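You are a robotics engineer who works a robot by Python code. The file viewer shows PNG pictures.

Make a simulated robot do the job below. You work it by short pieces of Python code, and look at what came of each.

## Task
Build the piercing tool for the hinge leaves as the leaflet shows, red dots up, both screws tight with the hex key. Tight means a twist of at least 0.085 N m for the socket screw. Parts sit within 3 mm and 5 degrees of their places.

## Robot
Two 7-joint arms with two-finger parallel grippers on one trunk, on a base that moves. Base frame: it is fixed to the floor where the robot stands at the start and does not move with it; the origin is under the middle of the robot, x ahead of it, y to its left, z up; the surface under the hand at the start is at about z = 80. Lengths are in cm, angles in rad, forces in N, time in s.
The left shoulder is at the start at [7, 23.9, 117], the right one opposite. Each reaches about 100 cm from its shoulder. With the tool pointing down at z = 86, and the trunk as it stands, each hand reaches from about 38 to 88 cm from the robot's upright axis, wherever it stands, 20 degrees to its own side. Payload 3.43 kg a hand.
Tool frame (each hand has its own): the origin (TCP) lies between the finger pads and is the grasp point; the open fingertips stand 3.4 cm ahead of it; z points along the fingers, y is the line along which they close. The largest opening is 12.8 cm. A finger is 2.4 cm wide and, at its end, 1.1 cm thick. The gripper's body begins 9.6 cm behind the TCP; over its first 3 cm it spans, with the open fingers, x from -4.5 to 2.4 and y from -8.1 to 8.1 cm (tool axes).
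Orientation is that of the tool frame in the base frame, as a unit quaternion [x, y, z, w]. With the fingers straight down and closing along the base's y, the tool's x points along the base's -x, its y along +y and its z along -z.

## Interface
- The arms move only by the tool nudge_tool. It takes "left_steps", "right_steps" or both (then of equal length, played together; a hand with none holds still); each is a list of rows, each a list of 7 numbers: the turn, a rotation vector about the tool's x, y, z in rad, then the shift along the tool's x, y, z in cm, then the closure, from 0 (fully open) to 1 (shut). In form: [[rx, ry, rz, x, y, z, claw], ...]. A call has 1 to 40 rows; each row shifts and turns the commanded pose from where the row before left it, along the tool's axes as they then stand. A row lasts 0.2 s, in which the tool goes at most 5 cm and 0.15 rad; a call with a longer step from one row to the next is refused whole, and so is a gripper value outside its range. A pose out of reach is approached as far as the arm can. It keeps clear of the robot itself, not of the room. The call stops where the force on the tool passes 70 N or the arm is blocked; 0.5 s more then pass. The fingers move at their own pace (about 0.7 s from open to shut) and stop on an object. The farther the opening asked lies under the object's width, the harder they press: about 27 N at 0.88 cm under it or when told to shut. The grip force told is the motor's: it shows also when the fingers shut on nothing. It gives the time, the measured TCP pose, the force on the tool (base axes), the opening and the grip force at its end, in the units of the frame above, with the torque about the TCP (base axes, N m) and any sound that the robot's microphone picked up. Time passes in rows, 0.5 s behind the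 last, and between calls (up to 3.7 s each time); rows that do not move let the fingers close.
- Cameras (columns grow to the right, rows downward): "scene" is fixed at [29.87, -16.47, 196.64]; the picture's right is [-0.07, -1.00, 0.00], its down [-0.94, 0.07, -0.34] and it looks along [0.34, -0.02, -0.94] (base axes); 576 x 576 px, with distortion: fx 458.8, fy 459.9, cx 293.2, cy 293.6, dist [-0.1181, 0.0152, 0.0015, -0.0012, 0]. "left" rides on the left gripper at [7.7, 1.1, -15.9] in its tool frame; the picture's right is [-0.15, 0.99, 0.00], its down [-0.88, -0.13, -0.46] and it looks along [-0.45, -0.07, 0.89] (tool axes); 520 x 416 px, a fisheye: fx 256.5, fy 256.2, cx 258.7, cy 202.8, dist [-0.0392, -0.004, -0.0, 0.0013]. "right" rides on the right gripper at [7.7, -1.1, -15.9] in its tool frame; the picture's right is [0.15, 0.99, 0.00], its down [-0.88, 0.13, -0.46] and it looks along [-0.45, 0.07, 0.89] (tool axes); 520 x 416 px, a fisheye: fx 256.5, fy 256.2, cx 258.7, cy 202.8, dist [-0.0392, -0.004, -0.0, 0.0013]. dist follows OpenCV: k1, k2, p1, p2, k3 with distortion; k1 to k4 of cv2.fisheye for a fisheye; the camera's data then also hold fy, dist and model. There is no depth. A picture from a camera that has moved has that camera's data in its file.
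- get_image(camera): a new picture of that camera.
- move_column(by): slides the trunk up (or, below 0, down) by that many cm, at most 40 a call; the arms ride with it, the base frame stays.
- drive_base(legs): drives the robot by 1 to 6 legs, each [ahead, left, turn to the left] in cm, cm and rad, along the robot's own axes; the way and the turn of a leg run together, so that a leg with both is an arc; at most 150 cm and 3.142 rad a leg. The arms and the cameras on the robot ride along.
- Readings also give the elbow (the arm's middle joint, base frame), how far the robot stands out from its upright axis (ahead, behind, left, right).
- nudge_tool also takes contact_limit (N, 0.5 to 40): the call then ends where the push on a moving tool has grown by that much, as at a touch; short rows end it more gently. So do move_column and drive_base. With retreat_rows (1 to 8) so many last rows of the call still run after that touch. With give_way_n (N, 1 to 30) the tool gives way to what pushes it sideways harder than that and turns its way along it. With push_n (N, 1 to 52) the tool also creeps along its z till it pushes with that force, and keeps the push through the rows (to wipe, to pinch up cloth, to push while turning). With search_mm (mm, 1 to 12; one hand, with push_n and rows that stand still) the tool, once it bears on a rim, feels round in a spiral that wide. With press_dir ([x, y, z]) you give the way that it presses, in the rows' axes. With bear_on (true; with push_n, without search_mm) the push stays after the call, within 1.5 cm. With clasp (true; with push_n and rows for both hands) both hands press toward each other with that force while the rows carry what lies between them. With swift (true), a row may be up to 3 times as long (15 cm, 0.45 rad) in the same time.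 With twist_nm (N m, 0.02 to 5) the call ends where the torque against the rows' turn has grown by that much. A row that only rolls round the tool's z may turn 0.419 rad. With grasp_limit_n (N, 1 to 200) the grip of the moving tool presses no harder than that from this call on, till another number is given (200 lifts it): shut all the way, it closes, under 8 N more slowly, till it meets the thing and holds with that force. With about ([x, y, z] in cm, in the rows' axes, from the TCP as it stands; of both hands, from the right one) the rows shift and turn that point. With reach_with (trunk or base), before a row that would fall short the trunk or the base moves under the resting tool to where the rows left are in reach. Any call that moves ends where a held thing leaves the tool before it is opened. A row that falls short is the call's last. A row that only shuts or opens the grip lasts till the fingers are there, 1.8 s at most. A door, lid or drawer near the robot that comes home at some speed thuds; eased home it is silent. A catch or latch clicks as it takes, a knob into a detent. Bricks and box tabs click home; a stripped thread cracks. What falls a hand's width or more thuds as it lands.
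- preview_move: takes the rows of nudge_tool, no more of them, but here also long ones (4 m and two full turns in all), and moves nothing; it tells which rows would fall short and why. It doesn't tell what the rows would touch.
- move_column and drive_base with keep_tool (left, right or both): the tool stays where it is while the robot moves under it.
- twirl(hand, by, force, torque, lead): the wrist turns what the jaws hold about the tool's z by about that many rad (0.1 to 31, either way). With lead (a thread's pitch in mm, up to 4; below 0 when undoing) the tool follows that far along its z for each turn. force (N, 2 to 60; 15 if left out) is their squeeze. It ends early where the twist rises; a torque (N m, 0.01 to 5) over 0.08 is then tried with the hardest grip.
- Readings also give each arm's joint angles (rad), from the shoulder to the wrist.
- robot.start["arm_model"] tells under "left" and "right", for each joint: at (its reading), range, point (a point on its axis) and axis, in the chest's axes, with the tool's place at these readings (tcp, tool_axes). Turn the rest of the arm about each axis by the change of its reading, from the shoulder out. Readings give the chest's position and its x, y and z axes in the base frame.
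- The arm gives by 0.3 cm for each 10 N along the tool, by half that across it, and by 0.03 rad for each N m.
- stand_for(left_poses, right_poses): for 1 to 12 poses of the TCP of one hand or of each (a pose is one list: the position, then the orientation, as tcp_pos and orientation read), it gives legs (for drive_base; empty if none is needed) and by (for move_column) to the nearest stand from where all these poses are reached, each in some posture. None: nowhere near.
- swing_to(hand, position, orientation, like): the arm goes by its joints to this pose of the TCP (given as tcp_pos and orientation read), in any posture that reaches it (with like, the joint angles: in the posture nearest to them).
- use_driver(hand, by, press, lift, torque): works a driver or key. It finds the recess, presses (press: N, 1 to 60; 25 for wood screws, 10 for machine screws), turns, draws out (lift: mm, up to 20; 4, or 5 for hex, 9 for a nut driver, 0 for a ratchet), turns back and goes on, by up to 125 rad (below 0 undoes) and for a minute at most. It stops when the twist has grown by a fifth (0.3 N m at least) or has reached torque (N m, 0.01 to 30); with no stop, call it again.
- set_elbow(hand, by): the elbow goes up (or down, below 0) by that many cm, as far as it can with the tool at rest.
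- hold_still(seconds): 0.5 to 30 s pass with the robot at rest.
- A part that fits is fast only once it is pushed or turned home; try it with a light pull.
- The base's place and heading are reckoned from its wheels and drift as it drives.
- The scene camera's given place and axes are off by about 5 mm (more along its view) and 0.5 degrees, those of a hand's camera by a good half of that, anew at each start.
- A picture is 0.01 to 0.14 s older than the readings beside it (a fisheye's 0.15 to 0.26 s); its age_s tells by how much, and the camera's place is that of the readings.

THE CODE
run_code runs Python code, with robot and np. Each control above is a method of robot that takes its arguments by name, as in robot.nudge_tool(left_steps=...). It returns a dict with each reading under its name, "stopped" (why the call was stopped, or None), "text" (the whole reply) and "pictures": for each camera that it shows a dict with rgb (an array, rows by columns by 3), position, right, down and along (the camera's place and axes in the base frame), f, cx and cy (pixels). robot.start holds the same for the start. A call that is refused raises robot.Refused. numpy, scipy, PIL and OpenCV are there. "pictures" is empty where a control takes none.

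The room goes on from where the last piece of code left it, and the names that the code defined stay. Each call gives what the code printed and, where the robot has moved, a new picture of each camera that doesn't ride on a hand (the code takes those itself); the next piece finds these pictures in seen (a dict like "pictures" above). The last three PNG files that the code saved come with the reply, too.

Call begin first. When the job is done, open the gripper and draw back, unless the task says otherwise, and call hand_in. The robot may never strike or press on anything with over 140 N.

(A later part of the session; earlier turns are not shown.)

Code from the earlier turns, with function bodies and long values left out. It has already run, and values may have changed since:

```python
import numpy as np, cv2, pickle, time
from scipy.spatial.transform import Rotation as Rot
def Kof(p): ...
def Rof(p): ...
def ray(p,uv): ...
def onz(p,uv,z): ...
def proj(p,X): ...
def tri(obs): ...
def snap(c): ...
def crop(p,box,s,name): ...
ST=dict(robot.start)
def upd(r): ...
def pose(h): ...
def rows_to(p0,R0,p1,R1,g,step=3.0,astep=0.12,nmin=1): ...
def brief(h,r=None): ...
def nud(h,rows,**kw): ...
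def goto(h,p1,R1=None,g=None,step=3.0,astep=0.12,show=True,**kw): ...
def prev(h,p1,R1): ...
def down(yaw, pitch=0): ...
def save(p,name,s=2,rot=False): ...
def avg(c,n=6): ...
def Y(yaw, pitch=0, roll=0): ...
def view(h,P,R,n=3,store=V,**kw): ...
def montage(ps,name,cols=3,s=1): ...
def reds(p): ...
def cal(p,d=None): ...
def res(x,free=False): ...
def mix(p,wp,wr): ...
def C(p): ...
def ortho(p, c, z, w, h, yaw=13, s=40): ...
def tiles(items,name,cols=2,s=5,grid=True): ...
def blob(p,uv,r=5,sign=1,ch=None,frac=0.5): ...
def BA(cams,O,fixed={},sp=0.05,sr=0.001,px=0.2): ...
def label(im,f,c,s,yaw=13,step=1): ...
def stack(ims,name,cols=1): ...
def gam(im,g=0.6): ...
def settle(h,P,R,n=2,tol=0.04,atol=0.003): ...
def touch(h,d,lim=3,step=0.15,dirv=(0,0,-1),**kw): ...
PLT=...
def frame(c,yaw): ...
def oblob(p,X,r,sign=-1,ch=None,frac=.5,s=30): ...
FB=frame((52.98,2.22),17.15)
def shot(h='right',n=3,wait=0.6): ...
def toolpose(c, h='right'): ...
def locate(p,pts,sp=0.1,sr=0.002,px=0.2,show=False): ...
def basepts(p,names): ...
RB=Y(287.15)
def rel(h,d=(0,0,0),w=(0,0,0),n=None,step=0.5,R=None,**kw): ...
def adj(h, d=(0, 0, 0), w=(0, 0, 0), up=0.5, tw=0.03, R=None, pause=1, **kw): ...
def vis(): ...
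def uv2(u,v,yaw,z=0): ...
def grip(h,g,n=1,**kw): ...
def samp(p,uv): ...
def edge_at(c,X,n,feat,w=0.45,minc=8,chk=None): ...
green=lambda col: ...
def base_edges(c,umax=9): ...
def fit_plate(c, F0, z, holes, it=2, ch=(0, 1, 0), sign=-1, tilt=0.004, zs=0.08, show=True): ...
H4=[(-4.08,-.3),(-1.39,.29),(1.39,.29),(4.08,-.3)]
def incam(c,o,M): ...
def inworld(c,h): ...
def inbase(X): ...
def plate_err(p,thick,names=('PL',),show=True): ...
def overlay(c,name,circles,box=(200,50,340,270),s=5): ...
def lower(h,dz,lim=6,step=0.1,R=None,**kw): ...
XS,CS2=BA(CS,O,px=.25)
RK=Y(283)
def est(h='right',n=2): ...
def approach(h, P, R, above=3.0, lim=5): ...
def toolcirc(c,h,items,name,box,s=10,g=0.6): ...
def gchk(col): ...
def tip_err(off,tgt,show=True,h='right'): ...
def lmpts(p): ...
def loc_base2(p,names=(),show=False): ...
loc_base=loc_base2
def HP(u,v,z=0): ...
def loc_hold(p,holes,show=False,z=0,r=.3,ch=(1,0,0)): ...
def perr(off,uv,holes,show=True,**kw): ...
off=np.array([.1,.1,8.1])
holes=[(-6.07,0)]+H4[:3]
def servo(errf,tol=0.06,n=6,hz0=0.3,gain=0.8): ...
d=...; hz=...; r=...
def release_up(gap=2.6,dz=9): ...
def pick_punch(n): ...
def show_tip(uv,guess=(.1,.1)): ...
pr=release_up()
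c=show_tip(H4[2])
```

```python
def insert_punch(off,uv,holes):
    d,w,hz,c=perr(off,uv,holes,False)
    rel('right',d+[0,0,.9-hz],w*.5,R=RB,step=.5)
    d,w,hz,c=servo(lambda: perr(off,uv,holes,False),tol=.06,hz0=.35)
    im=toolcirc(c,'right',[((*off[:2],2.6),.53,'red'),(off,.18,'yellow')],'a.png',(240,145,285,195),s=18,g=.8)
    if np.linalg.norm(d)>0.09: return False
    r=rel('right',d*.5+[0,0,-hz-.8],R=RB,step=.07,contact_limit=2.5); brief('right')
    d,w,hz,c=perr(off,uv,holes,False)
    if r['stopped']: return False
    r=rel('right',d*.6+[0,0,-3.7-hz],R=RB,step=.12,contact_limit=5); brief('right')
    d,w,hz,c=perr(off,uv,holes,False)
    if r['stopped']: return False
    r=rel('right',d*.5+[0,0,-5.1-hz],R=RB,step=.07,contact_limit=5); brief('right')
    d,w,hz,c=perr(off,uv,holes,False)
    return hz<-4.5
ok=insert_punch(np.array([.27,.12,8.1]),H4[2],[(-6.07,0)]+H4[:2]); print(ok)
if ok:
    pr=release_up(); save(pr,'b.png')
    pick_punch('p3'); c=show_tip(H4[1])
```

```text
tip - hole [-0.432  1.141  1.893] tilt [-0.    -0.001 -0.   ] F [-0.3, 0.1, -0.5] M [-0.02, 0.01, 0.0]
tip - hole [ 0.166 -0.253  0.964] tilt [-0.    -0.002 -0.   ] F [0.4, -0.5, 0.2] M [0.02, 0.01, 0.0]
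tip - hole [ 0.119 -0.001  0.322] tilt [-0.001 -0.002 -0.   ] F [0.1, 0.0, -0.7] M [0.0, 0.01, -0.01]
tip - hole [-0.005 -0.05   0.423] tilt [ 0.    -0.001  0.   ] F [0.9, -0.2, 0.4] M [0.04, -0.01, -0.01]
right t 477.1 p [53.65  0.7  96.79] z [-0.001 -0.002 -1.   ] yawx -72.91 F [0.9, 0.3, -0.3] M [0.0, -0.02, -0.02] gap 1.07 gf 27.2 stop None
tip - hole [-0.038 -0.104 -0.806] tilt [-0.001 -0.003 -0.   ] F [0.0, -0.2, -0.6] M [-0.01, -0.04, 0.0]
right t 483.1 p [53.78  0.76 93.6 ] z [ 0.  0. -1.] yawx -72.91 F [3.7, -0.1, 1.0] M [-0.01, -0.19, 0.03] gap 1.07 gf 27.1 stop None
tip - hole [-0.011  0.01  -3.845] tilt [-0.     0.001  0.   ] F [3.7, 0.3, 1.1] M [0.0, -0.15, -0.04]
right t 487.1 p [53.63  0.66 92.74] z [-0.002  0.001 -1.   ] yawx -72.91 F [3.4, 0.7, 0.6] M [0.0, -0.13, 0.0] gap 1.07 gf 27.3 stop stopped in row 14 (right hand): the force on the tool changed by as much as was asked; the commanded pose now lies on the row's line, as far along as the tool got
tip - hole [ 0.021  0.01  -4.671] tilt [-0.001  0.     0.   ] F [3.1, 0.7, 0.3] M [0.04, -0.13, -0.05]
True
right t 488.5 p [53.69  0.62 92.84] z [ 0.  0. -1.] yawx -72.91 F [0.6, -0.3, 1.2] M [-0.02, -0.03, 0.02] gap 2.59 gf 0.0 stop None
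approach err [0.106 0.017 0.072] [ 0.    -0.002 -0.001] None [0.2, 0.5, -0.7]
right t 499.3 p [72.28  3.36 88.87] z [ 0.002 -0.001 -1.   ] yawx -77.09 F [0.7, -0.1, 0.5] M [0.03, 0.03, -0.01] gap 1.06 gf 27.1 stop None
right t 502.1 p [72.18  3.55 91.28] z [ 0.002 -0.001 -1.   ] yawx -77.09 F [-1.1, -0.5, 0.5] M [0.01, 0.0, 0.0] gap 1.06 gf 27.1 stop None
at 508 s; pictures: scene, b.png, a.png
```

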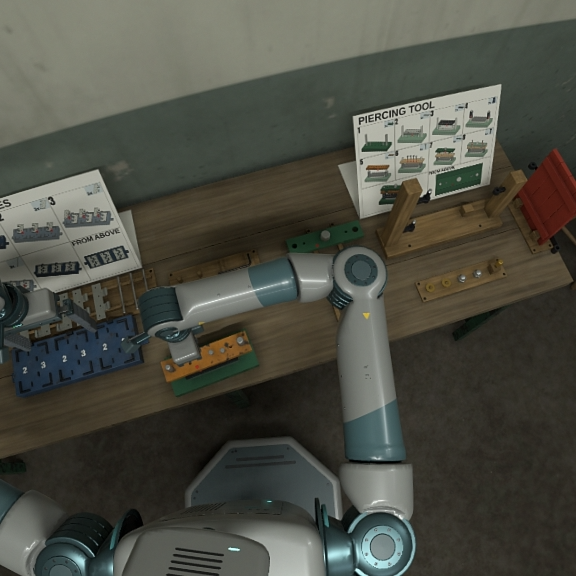

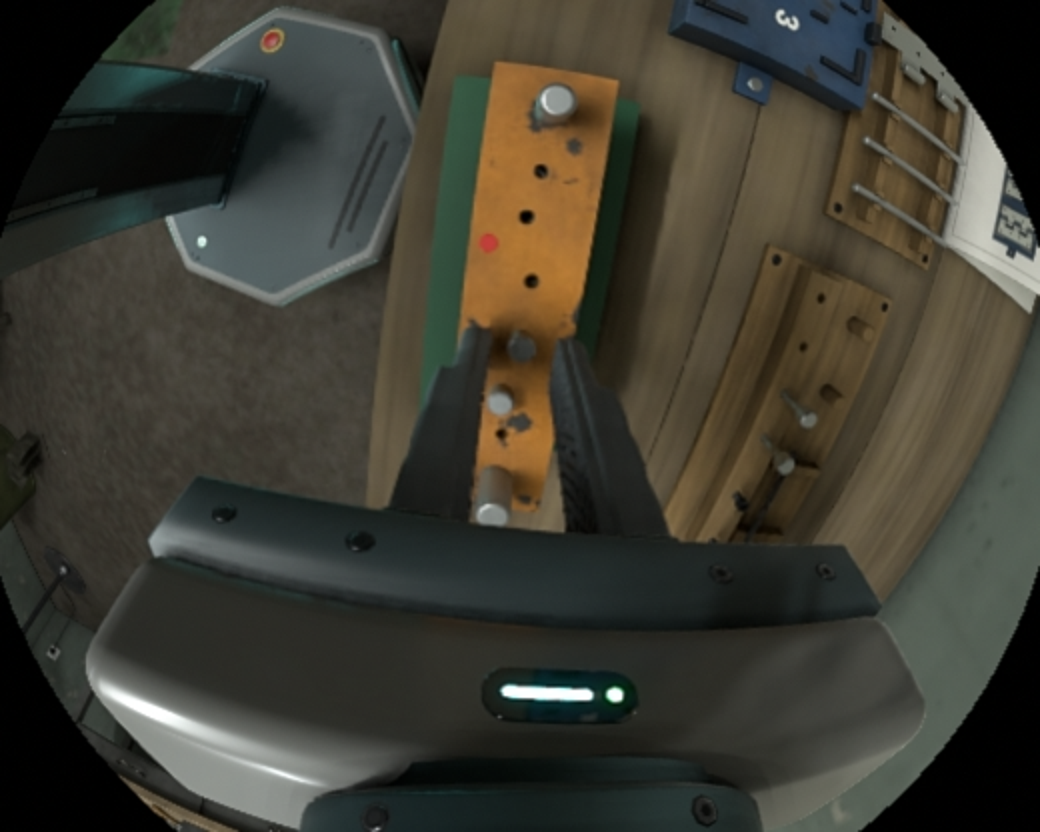

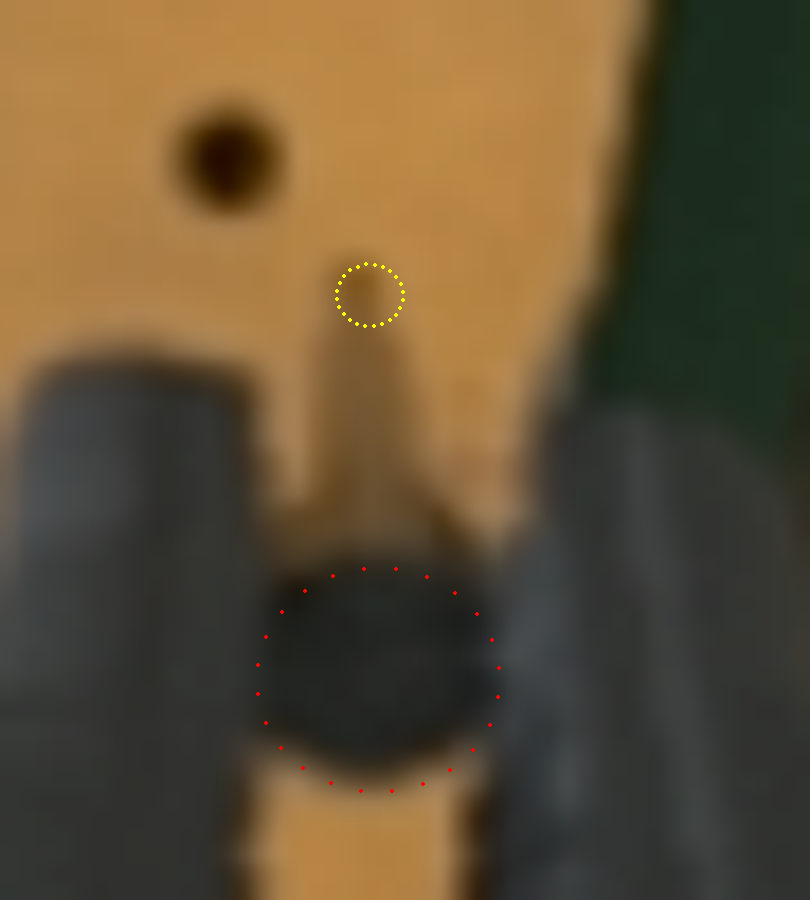

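```python
ok=insert_punch(np.array([.12,.025,8.1]),H4[1],[(-6.07,0)]+H4[:1]); print(ok)
if ok:
    pr=release_up(); save(pr,'b.png')
    pick_punch('p4'); c=show_tip(H4[0])
```

```text
tip - hole [0.101 0.77  1.869] tilt [-0.002  0.001  0.   ] F [0.0, 0.1, -0.2] M [-0.01, -0.03, 0.01]
tip - hole [-0.235  0.014  0.976] tilt [0.001 0.001 0.   ] F [0.0, -0.1, -0.2] M [0.02, 0.02, -0.03]
tip - hole [-0.054 -0.065  0.351] tilt [-0.     0.001  0.   ] F [0.5, 1.1, -0.4] M [0.0, 0.0, 0.0]
tip - hole [ 0.077 -0.005  0.479] tilt [-0.001  0.001  0.   ] F [0.5, 0.3, -0.5] M [0.01, 0.02, 0.04]
tip - hole [ 0.068 -0.002  0.265] tilt [-0.002  0.001  0.   ] F [0.0, 0.4, 0.6] M [0.0, 0.0, 0.0]
tip - hole [ 0.072 -0.006  0.49 ] tilt [-0.001  0.001  0.   ] F [0.1, -0.4, -0.6] M [0.01, -0.02, 0.0]
tip - hole [-0.034  0.032  0.299] tilt [-0.001  0.     0.   ] F [0.4, -0.5, -0.1] M [0.01, -0.04, -0.03]
right t 519.0 p [52.93  3.61 96.85] z [ 0.001  0.002 -1.   ] yawx -72.43 F [-0.6, 0.1, 0.1] M [-0.01, -0.02, 0.04] gap 1.06 gf 27.6 stop None
tip - hole [ 0.018 -0.001 -0.649] tilt [-0.001  0.001  0.   ] F [0.9, 0.2, 0.3] M [0.0, 0.01, 0.0]
right t 525.2 p [52.96  3.54 93.49] z [ 0.  0. -1.] yawx -72.43 F [0.4, -0.1, 0.0] M [0.0, 0.03, -0.03] gap 1.06 gf 26.9 stop None
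tip - hole [-0.044 -0.01  -3.985] tilt [-0.  0.  0.] F [0.3, -0.1, -0.9] M [-0.01, 0.05, 0.01]
right t 529.2 p [52.81  3.67 92.87] z [ 0.  0. -1.] yawx -72.43 F [0.7, -1.4, -0.1] M [-0.02, 0.02, 0.02] gap 1.06 gf 27.2 stop stopped in row 15 (right hand): the force on the tool changed by as much as was asked; the commanded pose now lies on the row's line, as far along as the tool got
tip - hole [-0.054  0.01  -4.572] tilt [ 0.    -0.002  0.   ] F [-0.4, -1.8, -0.3] M [-0.03, 0.05, 0.0]
True
right t 530.5 p [52.9   3.64 92.91] z [-0.001 -0.002 -1.   ] yawx -72.43 F [-0.2, 0.4, -0.3] M [0.0, 0.01, 0.04] gap 2.54 gf 0.0 stop None
approach err [-0.027  0.085  0.1  ] [-0.002 -0.008  0.005] None [-1.2, -0.3, 0.0]
right t 541.7 p [72.98  0.2  88.89] z [ 0.006 -0.005 -1.   ] yawx -76.77 F [0.0, 0.4, 0.8] M [0.0, 0.0, -0.04] gap 1.05 gf 26.6 stop None
right t 544.6 p [72.97  0.09 91.17] z [ 0.006 -0.005 -1.   ] yawx -76.77 F [0.2, -1.1, -0.6] M [-0.02, -0.03, 0.0] gap 1.05 gf 26.9 stop None
at 551 s; pictures: scene, b.png, a.png
```

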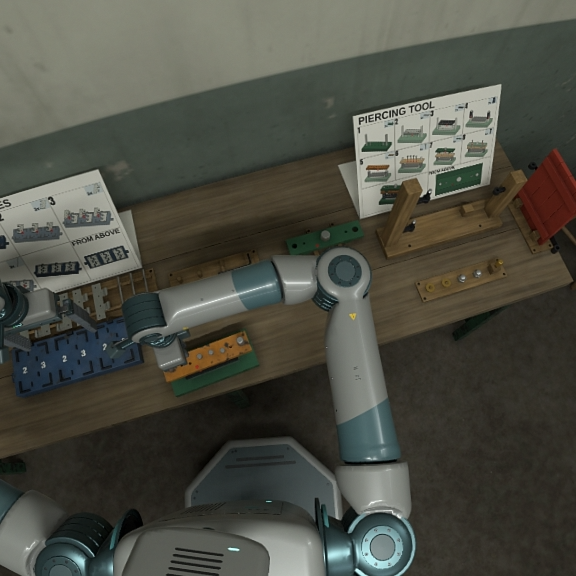

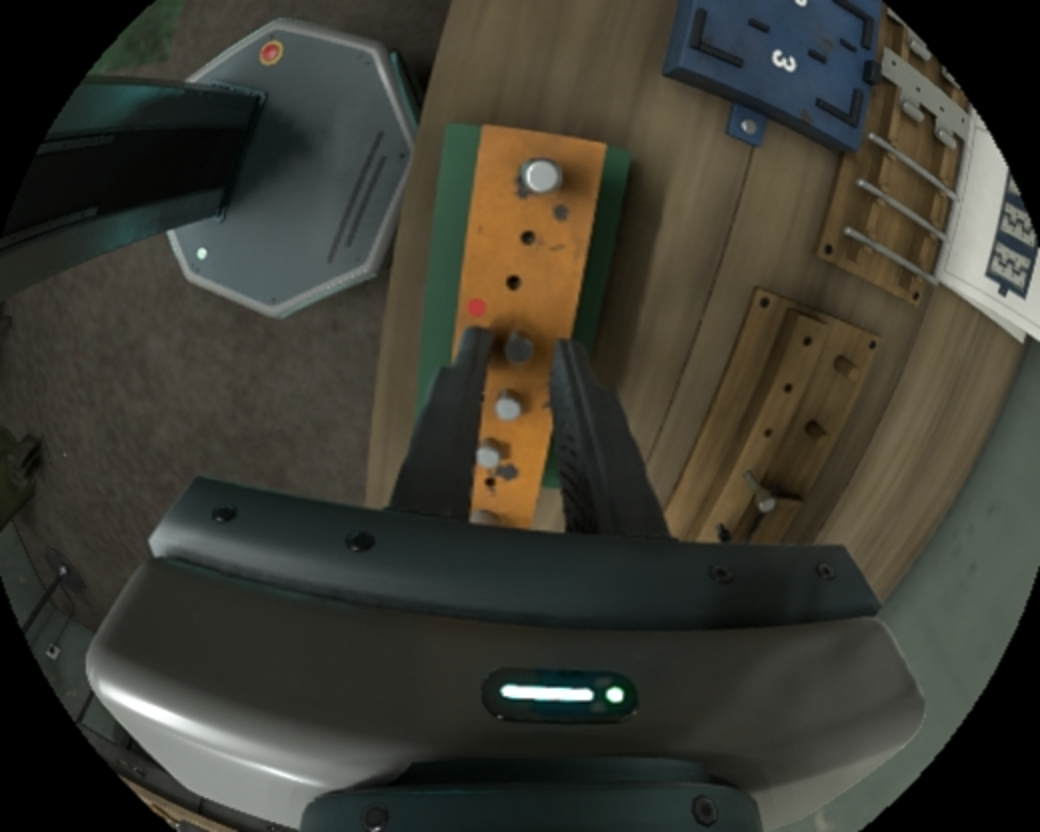

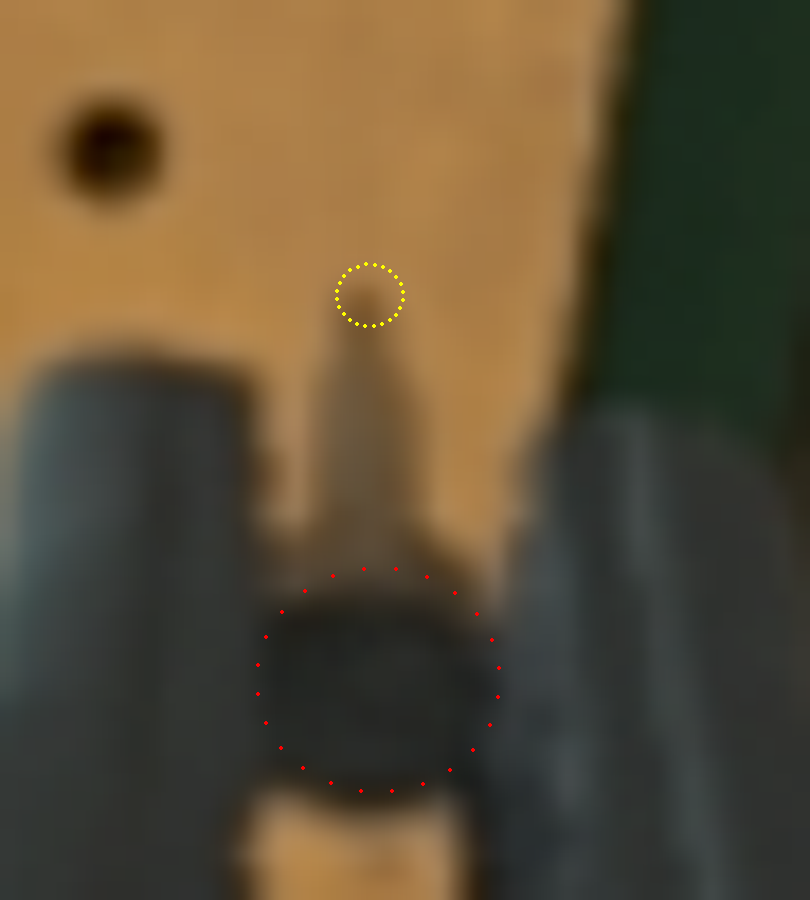

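```python
ok=insert_punch(np.array([-.01,.05,8.1]),H4[0],[(-6.07,0)]); print(ok)
if ok:
    pr=release_up()
    goto('right',HP(0,0,7),RB,g=1-7/12.8,step=1.5)
    p=shot(); save(p,'b.png'); PHD=p
    goto('right',HP(0,9,8),Y(287,0,-0),step=2,show=False)
    goto('right',HP(0,9,8),Y(287,0,20),step=2)
    p=shot(); save(p,'a.png')
```

```text
tip - hole [0.156 1.463 2.018] tilt [-0.003  0.005  0.   ] F [0.5, -0.9, -0.1] M [-0.01, -0.01, 0.0]
tip - hole [ 0.208 -0.171  0.887] tilt [0.007 0.004 0.   ] F [-0.1, -0.1, -0.1] M [0.03, 0.01, 0.01]
tip - hole [-0.053  0.06   0.313] tilt [0.007 0.005 0.   ] F [0.0, 0.4, -0.7] M [0.02, 0.0, 0.01]
tip - hole [ 0.081 -0.072  0.506] tilt [0.006 0.004 0.   ] F [-0.1, 1.0, 0.1] M [-0.01, -0.01, -0.02]
tip - hole [ 0.056 -0.072  0.314] tilt [0.007 0.004 0.   ] F [0.8, 0.0, 0.4] M [0.01, 0.02, 0.0]
tip - hole [-0.121  0.003  0.387] tilt [0.006 0.004 0.   ] F [-0.1, 0.3, -0.4] M [-0.03, 0.0, 0.01]
tip - hole [-0.01  -0.028  0.523] tilt [0.007 0.004 0.   ] F [-0.7, 0.2, -0.3] M [-0.02, 0.0, 0.0]
right t 563.3 p [51.46  6.12 96.9 ] z [ 0.004 -0.005 -1.   ] yawx -73.17 F [-0.2, -0.2, -0.3] M [-0.02, -0.01, 0.01] gap 1.05 gf 27.2 stop None
tip - hole [ 0.055  0.011 -0.696] tilt [0.007 0.005 0.   ] F [0.6, 0.4, -0.7] M [-0.04, -0.03, -0.03]
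right t 569.3 p [51.49  6.12 93.8 ] z [ 0.004 -0.005 -1.   ] yawx -73.17 F [-0.3, -0.2, 0.2] M [0.01, -0.01, 0.01] gap 1.05 gf 26.8 stop None
tip - hole [ 0.023 -0.001 -3.747] tilt [0.008 0.003 0.   ] F [0.1, 0.5, 0.2] M [0.01, -0.01, -0.01]
right t 573.6 p [51.51  6.13 92.84] z [ 0.004 -0.005 -1.   ] yawx -73.17 F [-0.4, 0.7, -0.9] M [0.02, 0.01, 0.03] gap 1.05 gf 27.7 stop stopped in row 16 (right hand): the force on the tool changed by as much as was asked; the commanded pose now lies on the row's line, as far along as the tool got
tip - hole [-0.009  0.027 -4.634] tilt [0.007 0.003 0.   ] F [-0.3, -0.5, 0.2] M [0.0, 0.0, -0.04]
True
right t 575.0 p [51.5   6.13 92.85] z [ 0.002 -0.007 -1.   ] yawx -73.17 F [0.6, 0.3, -0.4] M [0.01, 0.02, -0.02] gap 2.55 gf 0.0 stop None
right t 579.5 p [53.37  2.26 96.27] z [-0.001  0.006 -1.   ] yawx -72.59 F [-0.5, 0.2, 0.4] M [0.0, -0.01, 0.0] gap 6.96 gf 0.1 stop None
right t 582.7 p [61.7   4.79 97.49] z [-0.329 -0.1   -0.939] yawx -72.91 F [-0.9, -0.2, 0.3] M [0.0, 0.04, -0.01] gap 6.96 gf 0.1 stop None
at 583 s; pictures: scene, b.png, a.png
```

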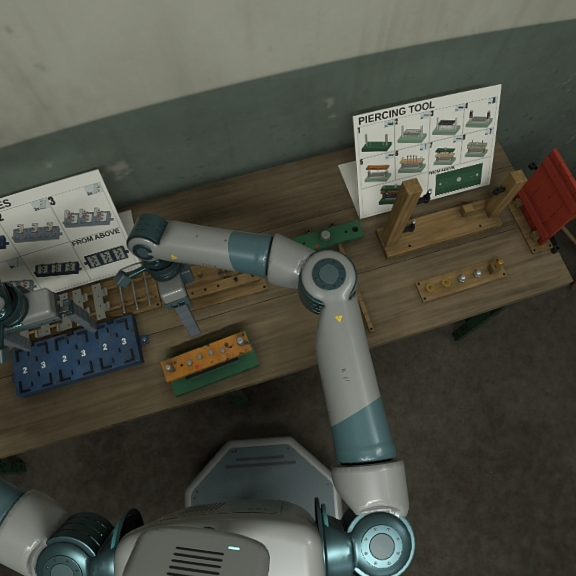

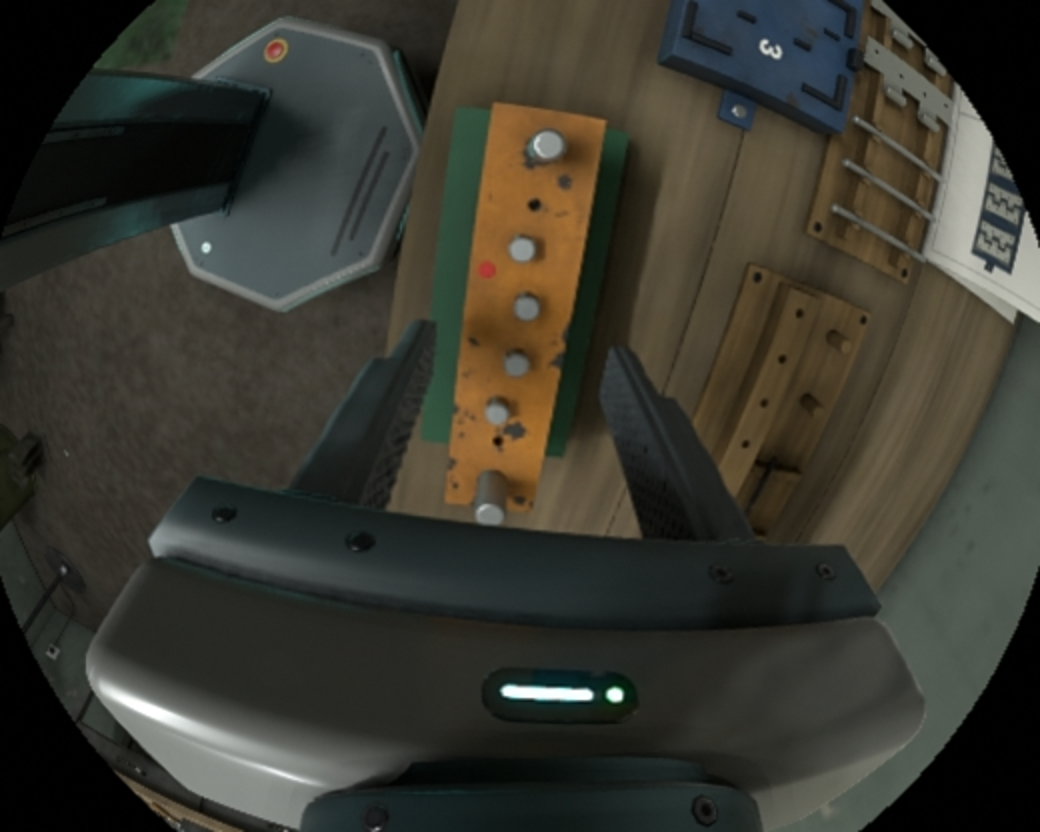

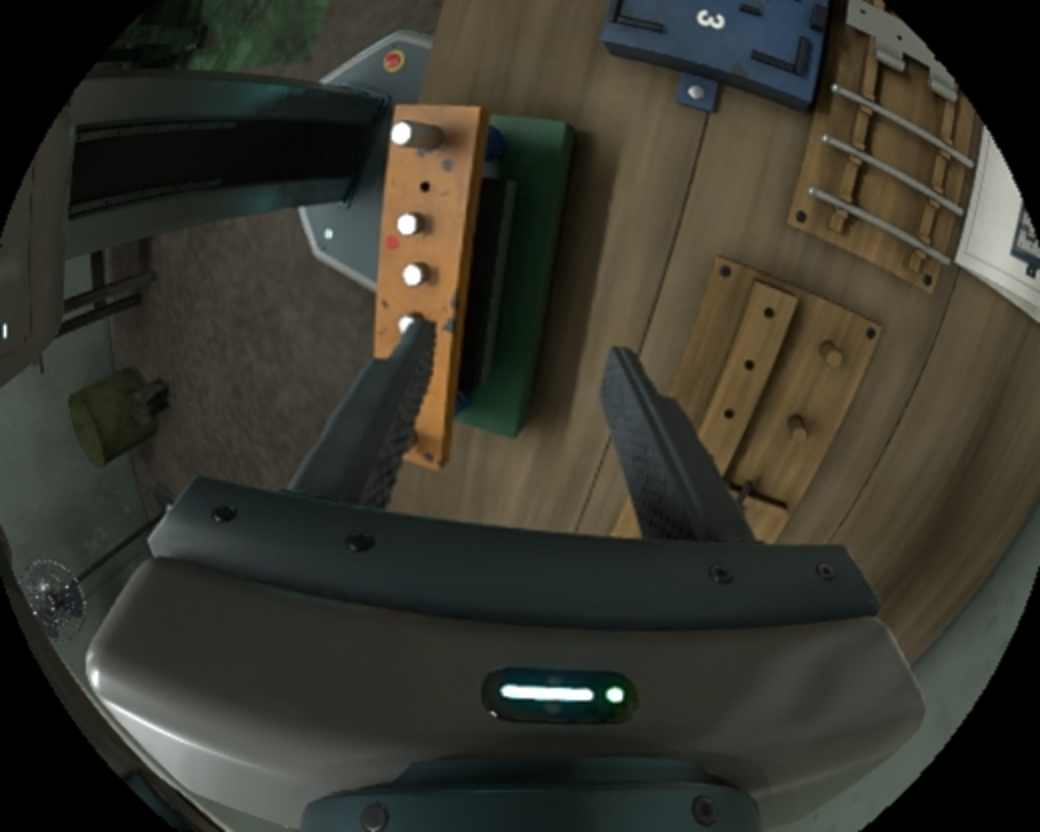

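```python
goto('right',HP(0,0,8),RB,g=1.0,step=2,show=False)
for uv in H4:
    goto('right',HP(*uv,5.0),RB,step=1.5,show=False)
    r=rel('right',(0,0,-1.4),R=RB,step=.08,contact_limit=3); p,c,P,R=est(); print(uv,'head top',P[2]-3.4,pose('right')[0][2]-3.4,bool(r['stopped']))
    rel('right',(0,0,1.2),R=RB)
goto('right',HP(2,0,12),RB,step=2,show=False)
c,yw=PLT['top']; RD=Y(270+yw)
goto('right',[c[0],c[1],100],RD,g=1-6.8/12.8)
def arm_pts(h):
    m=robot.start['arm_model'][h]; q=np.array(ST[h+'_joint angles'])-m['at']; pts=np.array(m['point']+[m['tcp']],float); ax=np.array(m['axis'],float)
    for i in range(7):
        Rr=Rot.from_rotvec(ax[i]/np.linalg.norm(ax[i])*q[i]); pts[i+1:]=pts[i]+Rr.apply(pts[i+1:]-pts[i]); 
        if i<6: ax[i+1:]=Rr.apply(ax[i+1:])
    return np.array(ST['chest position'])+pts@np.array(ST['chest axes'])
A=arm_pts('right'); print(A)
def segd(a,b,x):
    a,b,x=[np.array(t,float) for t in (a,b,x)]; t=np.clip((x-a)@(b-a)/((b-a)@(b-a)),0,1); return np.linalg.norm(a+t*(b-a)-x)
print('post distance (plan)',segd(A[3][:2],A[5][:2],(83,-45.4)))
```

```text
(-4.08, -0.3) head top 90.39095466347707 90.3 True
(-1.39, 0.29) head top 90.35780671488503 90.36 True
(1.39, 0.29) head top 90.38131909611737 90.33 True
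(4.08, -0.3) head top 90.41241957010335 90.41999999999999 True
right t 611.9 p [ 84.94 -29.47 100.08] z [-0.002  0.004 -1.   ] yawx -77.18 F [0.8, -0.5, -0.3] M [0.01, 0.0, 0.01] gap 6.84 gf 0.1 stop None
[[ 15.15  -21.282 116.902]
 [ 15.158 -28.892 116.916]
 [ 26.583 -34.688 117.968]
 [ 54.695 -45.296 120.635]
 [ 65.437 -42.129 121.783]
 [ 84.471 -29.597 123.943]
 [ 84.47  -29.578 118.443]
 [ 84.494 -29.494 100.352]]
post distance (plan) 13.293131628525103
at 612 s; pictures: scene
```

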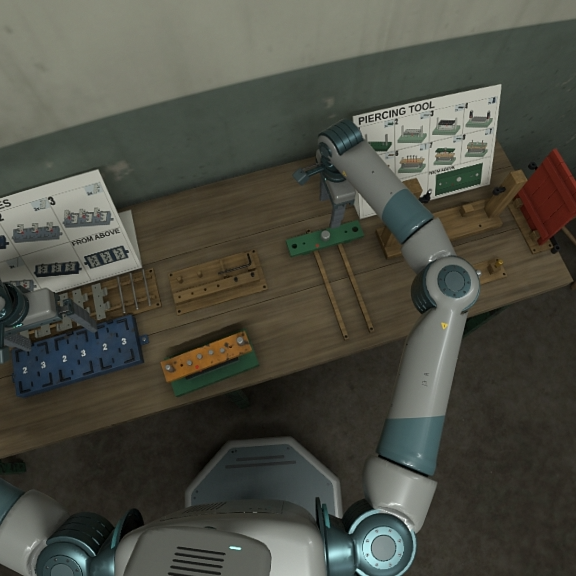

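```python
c,yw=PLT['top']
goto('right',[*c,89.5],RD,step=1.5,contact_limit=8)
p,cc,P,R=est()
im,f=ortho(cc,c,82.35,24,11,s=45); label(gam(im),f,c,45).save('a.png'); save(p,'b.png')
gc=dict(ch=(0,1,0),sign=-1)
TOPH=[(-8.74,0,.7,gc),(8.74,0,.85,gc),(-6.07,0,.33,gc),(6.07,0,.33,gc),(-2.8,-1.68,.39,dict(ch=(1,-1,0),sign=1))]
o,M=fit_plate(cc,frame(c,yw),82.35,TOPH); print(o,P,R.inv().apply(o-P),R.inv().as_matrix()@M)
A=arm_pts('right'); print('post distance (plan)',segd(A[3][:2],A[5][:2],(83,-45.4)),segd(A[4][:2],A[5][:2],(83,-45.4)))
```

```text
right t 616.5 p [ 85.04 -29.56  89.44] z [-0.001 -0.007 -1.   ] yawx -77.09 F [0.3, -0.1, -1.4] M [-0.06, 0.02, -0.01] gap 6.84 gf 0.1 stop None
plate n 5 res [ 0.   0.1  0.1 -0.  -0.   0.1 -0.   0.1 -0.  -0.3] x [ 0.121  0.12   0.034  0.001  0.    -0.001]
[ 85.171 -29.36   82.384] [ 84.953 -29.452  89.457] [0.08  0.241 7.073] [[-1.    -0.003 -0.006]
 [-0.003  1.    -0.001]
 [ 0.006 -0.001 -1.   ]]
post distance (plan) 13.437268880352091 12.507096722771253
at 617 s; pictures: scene, a.png, b.png
```

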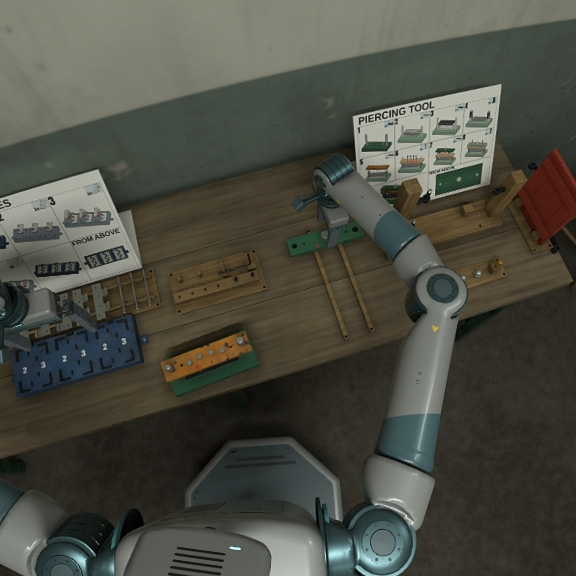

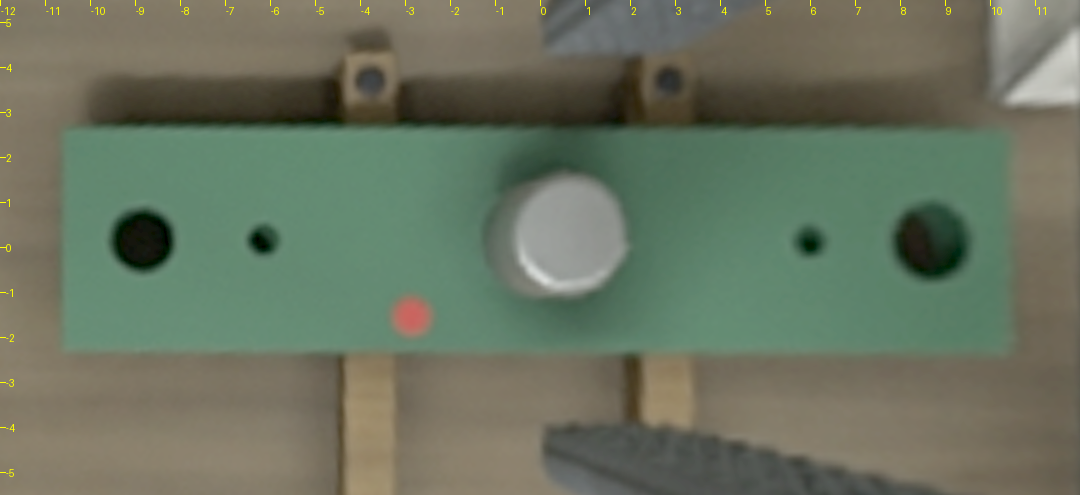

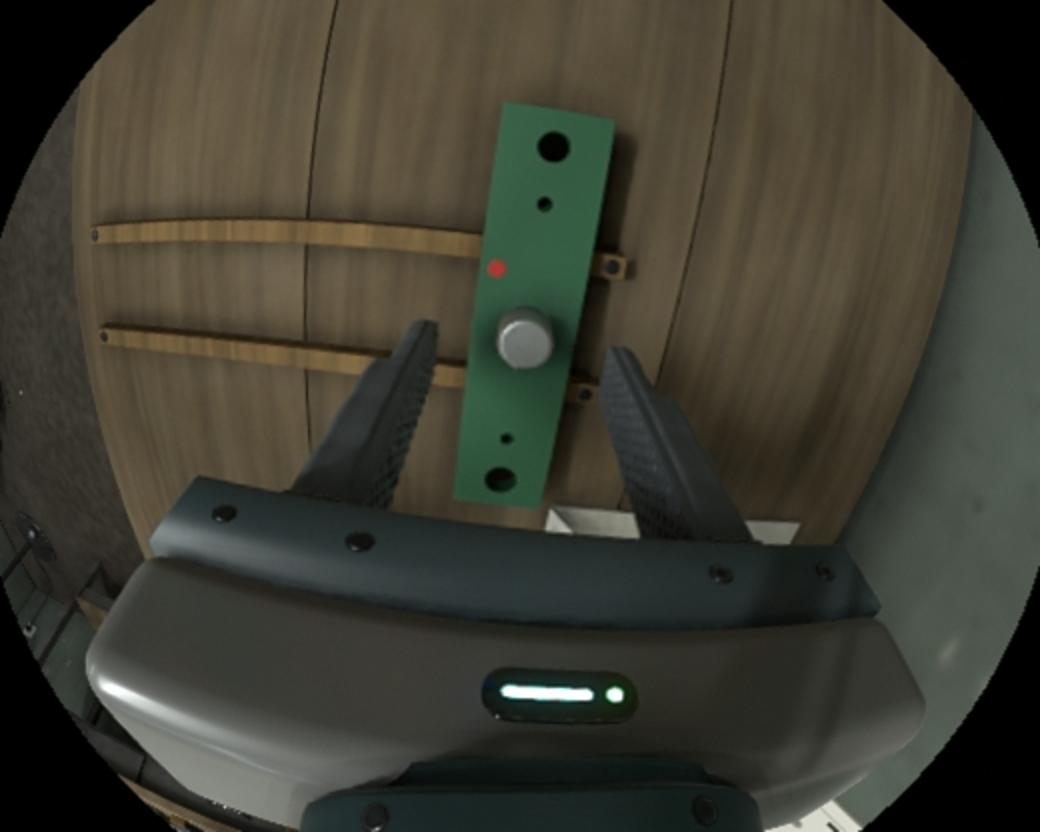

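```python
dd=o+[0,0,2.0]-P
rel('right',dd*[1,1,0]+[0,0,-.5],R=RD); rel('right',(0,0,dd[2]+.5),R=RD,contact_limit=6); brief('right')
grip('right',1.0,2)
rel('right',(0,0,2.0),R=RD,step=.3); p,cc,P,R=est(n=4); brief('right')
o,M=fit_plate(cc,frame(P[:2],12.9),P[2]-2.0,[TOPH[i] for i in (0,2,3,4)],zs=.15); HELD=incam(cc,o,M); print(R.inv().apply(o-P),R.inv().as_matrix()@M)
goto('right',[P[0]-2,P[1]+2,101],RD,step=1.5,show=False)
goto('right',FB(0,0,101),RB,step=2,show=False)
goto('right',FB(0,0,97.8),RB,step=1)
p=shot(); d,w,c,ob=plate_err(p,1.2,names=()); save(p,'a.png')
```

```text
right t 620.3 p [ 85.07 -29.47  84.39] z [-0.001 -0.004 -1.   ] yawx -77.02 F [0.5, -0.3, -0.2] M [-0.03, 0.01, 0.01] gap 6.84 gf 0.0 stop None
right t 621.0 p [ 85.12 -29.46  84.39] z [-0.002 -0.006 -1.   ] yawx -77.09 F [-2.3, -1.8, 0.8] M [0.0, -0.2, 0.03] gap 4.97 gf 27.3 stop None
right t 623.7 p [ 85.34 -29.48  86.34] z [-0.005 -0.009 -1.   ] yawx -77.18 F [0.7, 0.0, -11.4] M [-0.01, -0.06, -0.01] gap 4.97 gf 27.1 stop None
plate n 4 res [-0.   0.1  0.1  0.   0.1  0.1 -0.2 -0.2] x [-0.01   0.141 -0.006  0.002  0.001 -0.002]
[0.155 0.032 2.005] [[-1.    -0.003 -0.009]
 [-0.003  1.    -0.004]
 [ 0.009 -0.004 -1.   ]]
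right t 632.5 p [53.1   2.11 97.79] z [ 0.    -0.003 -1.   ] yawx -72.91 F [-1.0, -0.4, -11.8] M [-0.06, -0.02, 0.01] gap 4.97 gf 27.1 stop None
edges {'L': 3, 'R': 1, 'F': 29, 'B': 0} sd 0.021 pts [-0.   0.  -0.   0.1 -0.1 -0.2 -0.1  0.2] e [-0.06   0.024 -0.047 -0.001 -0.002 -0.   ]
bottom centre in base [-0.072  0.072 94.711] need turn [-0.007  0.001  0.005] F [-0.1, -0.7, -11.5] M [-0.02, 0.0, -0.03]
at 633 s; pictures: scene, a.png
```

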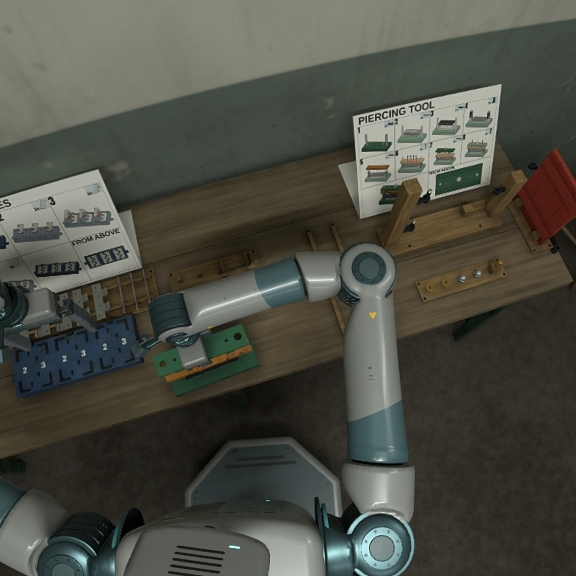

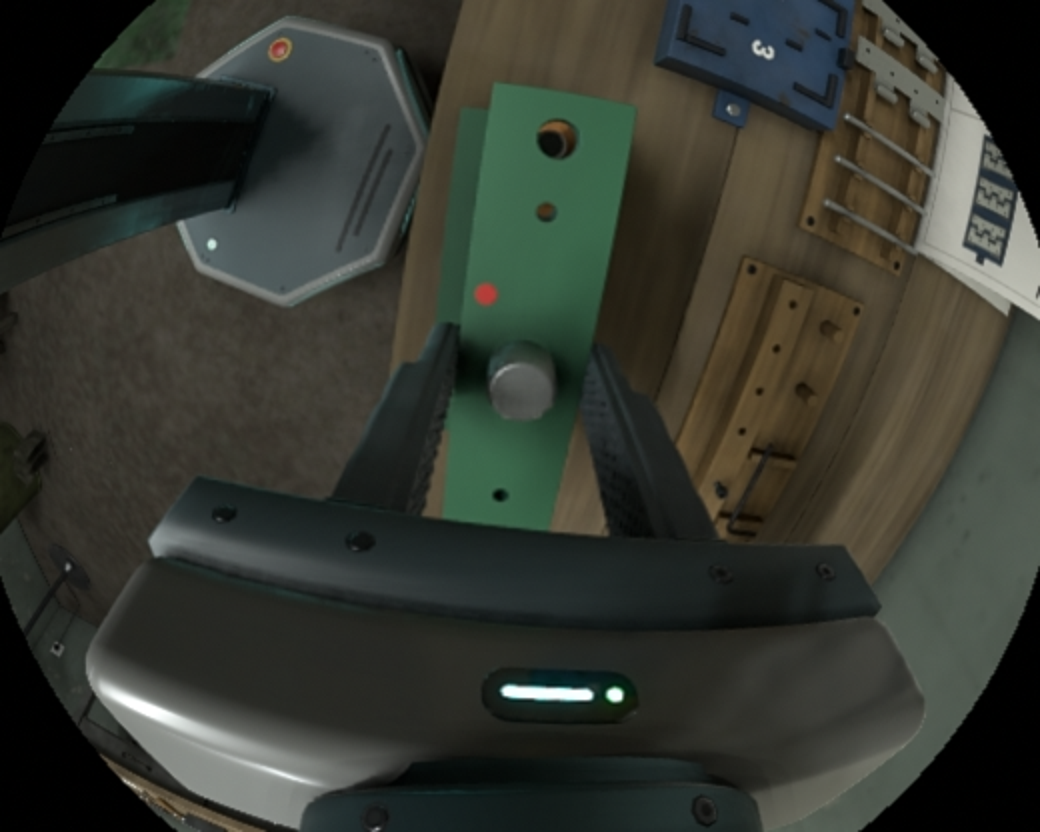

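```python
tg=uv2(.04,.02,17.15)
rel('right',d+tg+[0,0,92.85-ob[2]],w+[0,0,.001],R=RB,step=.4)
def terr():
    p=shot(); d,w,c,ob=plate_err(p,1.2,names=(),show=False); return d+tg,w,ob[2]-92.4,c
d,w,hz,c=servo(terr,tol=.06,hz0=.35,n=4)
if np.linalg.norm(d)<.1 and abs(w[2])<.008:
    r=rel('right',d*[.5,.5,0]+[0,0,-hz-.7],R=RB,step=.08,contact_limit=7); brief('right')
    d,w,hz,c=terr()
save(c,'a.png')
```

```text
bottom centre in base [ 0.004  0.075 92.945] need turn [-0.005 -0.001 -0.003] F [0.1, 0.2, -11.9] M [-0.04, -0.02, -0.01]
bottom centre in base [ 0.121  0.084 92.75 ] need turn [-0.005 -0.001 -0.003] F [-0.8, 0.0, -12.3] M [-0.04, -0.04, 0.01]
bottom centre in base [ 0.045  0.057 93.063] need turn [-0.002 -0.007 -0.004] F [-0.7, 0.3, -11.6] M [-0.05, -0.02, 0.0]
right t 641.2 p [53.03  2.11 94.5 ] z [ 0.    -0.003 -1.   ] yawx -72.75 F [3.3, -0.5, -10.9] M [-0.03, -0.06, 0.0] gap 4.97 gf 27.2 stop None
bottom centre in base [-0.026 -0.027 91.344] need turn [-0.005  0.003  0.001] F [2.7, -1.1, -10.8] M [-0.03, -0.08, -0.12]
at 642 s; pictures: scene, a.png
```

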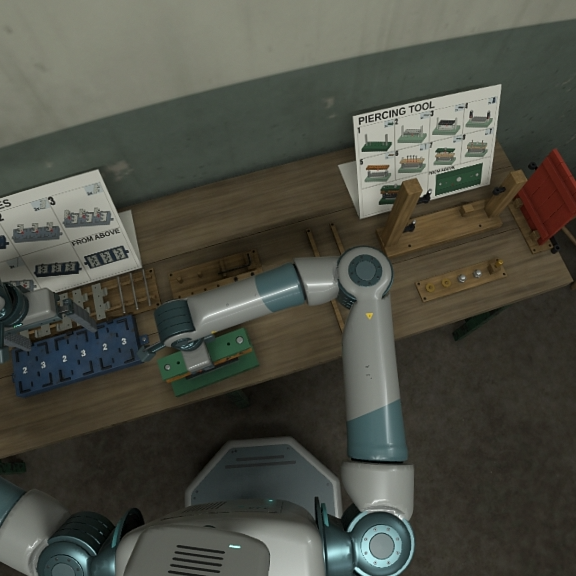

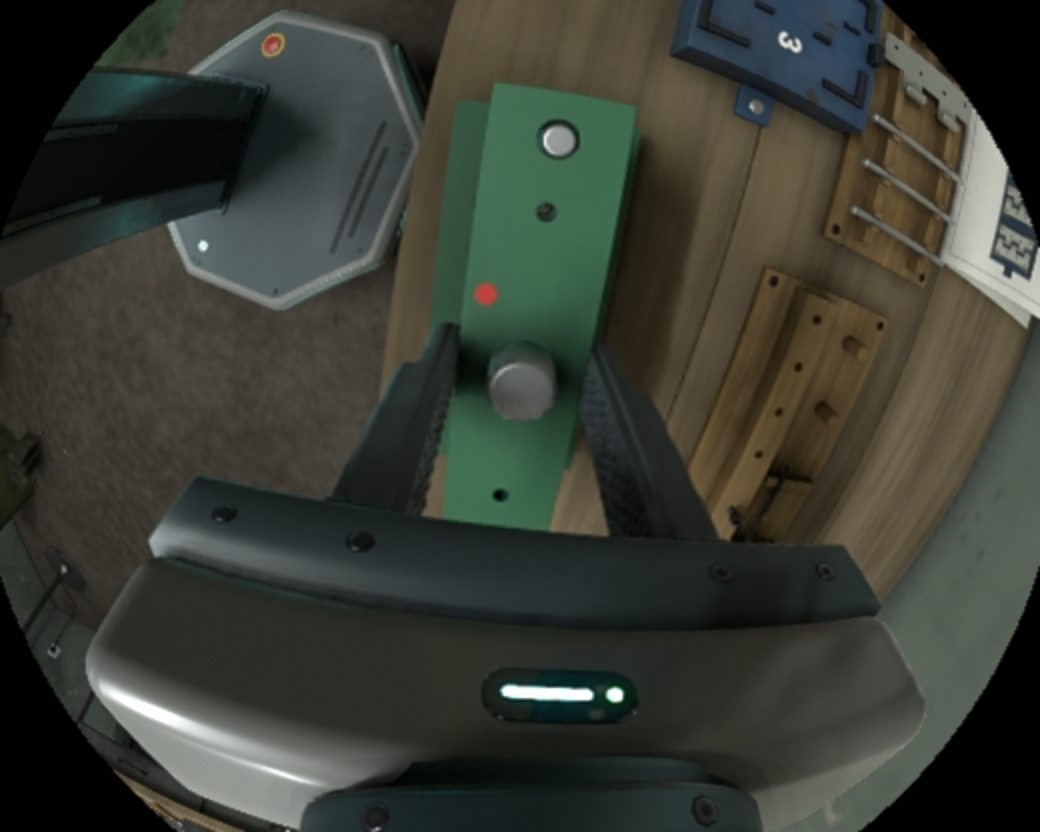

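```python
r=rel('right',[0.04,-0.02,-1.5],(0,0,-.002),R=RB,step=.08,contact_limit=12); brief('right')
d,w,hz,c=terr()
if hz<-1.7:
    rel('right',(0,0,-.25),R=RB,step=.1); upd(robot.hold_still(seconds=.8)); brief('right')
    grip('right',1-6.8/12.8,2)
    rel('right',(0,0,4),R=RB,step=.6)
    PD3=shot(); cD=loc_base(PD3,(),True); TO,TM=fit_plate(cD,FB,91.65,[TOPH[i] for i in (2,3,4)],zs=.3); print('top',inbase(TO),TM); save(PD3,'a.png')
```

```text
right t 645.6 p [52.93  2.05 93.64] z [ 0.002 -0.007 -1.   ] yawx -72.75 F [0.6, -0.4, -8.4] M [0.08, 0.03, -0.03] gap 4.97 gf 27.0 stop stopped in row 17 (right hand): the force on the tool changed by as much as was asked; the commanded pose now lies on the row's line, as far along as the tool got
bottom centre in base [ 0.01  -0.04  90.419] need turn [-0.003  0.002  0.   ] F [2.2, 0.3, -10.8] M [0.01, 0.0, -0.01]
right t 647.7 p [52.92  2.05 93.64] z [ 0.002 -0.007 -1.   ] yawx -72.75 F [2.2, 0.4, -4.5] M [-0.01, 0.04, 0.0] gap 4.97 gf 26.5 stop None
right t 648.9 p [52.95  2.08 93.65] z [ 0.001 -0.008 -1.   ] yawx -72.75 F [0.7, -0.1, -0.3] M [0.03, 0.04, 0.02] gap 6.78 gf 0.0 stop None
edges {'L': 5, 'R': 5, 'F': 29, 'B': 39} sd 0.027 pts [ 0.1  0.1 -0.   0.   0.  -0.2  0.   0.3] e [-0.045  0.024 -0.014 -0.003 -0.     0.   ]
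plate n 3 res [-0.   0.1  0.   0.  -0.  -0.1] x [-0.05  -0.023 -0.067  0.     0.    -0.   ]
top [ 0.007 -0.055 91.583] [[ 0.294  0.956  0.   ]
 [-0.956  0.294 -0.   ]
 [-0.    -0.     1.   ]]
at 651 s; pictures: scene, a.png
```

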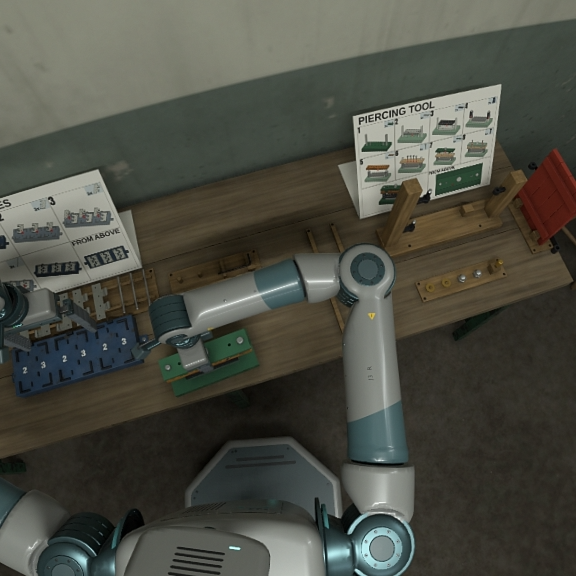

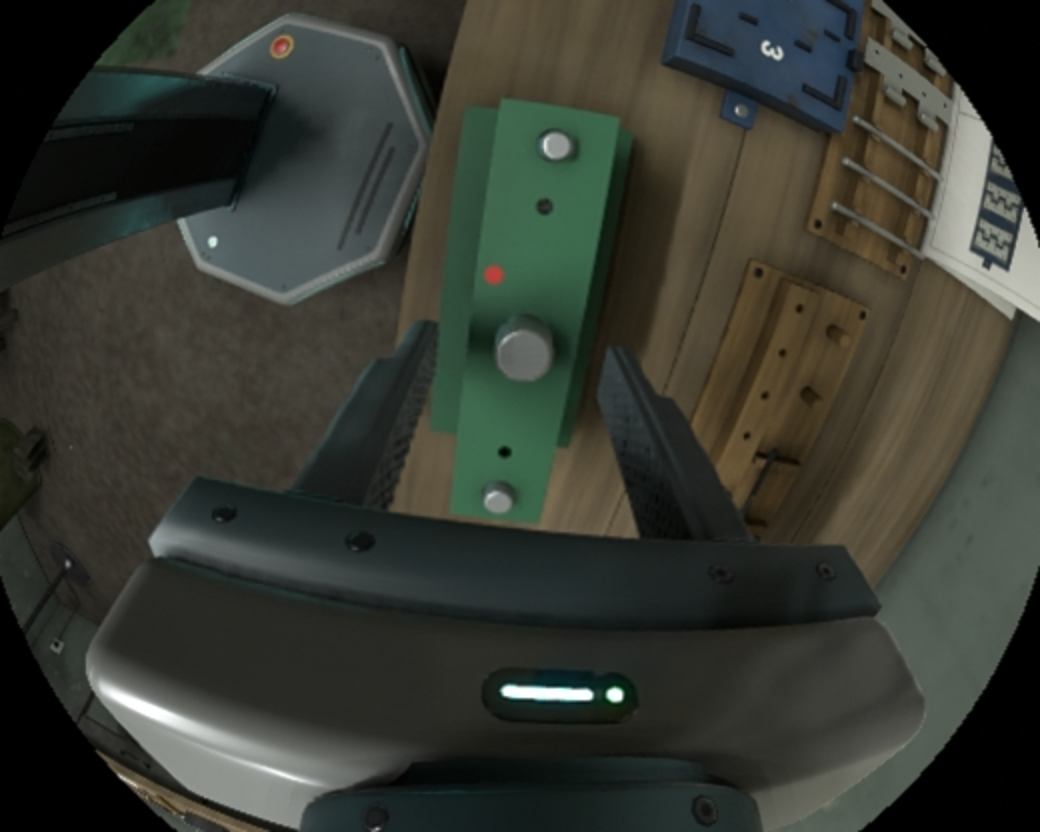

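```python
rel('right',(0,0,4),R=RB,step=1.5)
VK=[]
view('right',[72,-6,97],Y(283),store=VK,g=1-8/12.8)
view('right',[76,-12,88.5],Y(283),store=VK)
view('right',[76,-5,88.5],Y(283),store=VK)
view('right',[74,-5,88.5],Y(283,0,-30),store=VK)
view('right',[76,-5,89],Y(283,0,30),store=VK)
CK=[C(p) for p in VK]
ims=[]
for c in CK[1:]:
    uv=proj(c,[76,-5.5,83])[0].astype(int); 
    ims.append((c,(max(0,uv[0]-55),max(0,uv[1]-75),uv[0]+55,max(0,uv[1]-75)+140)))
tiles([(dict(c,rgb=gam(c['rgb'],.65)),b) for c,b in ims],'a.png',cols=2,s=6)
```

```text
at 664 s; pictures: scene, a.png
```

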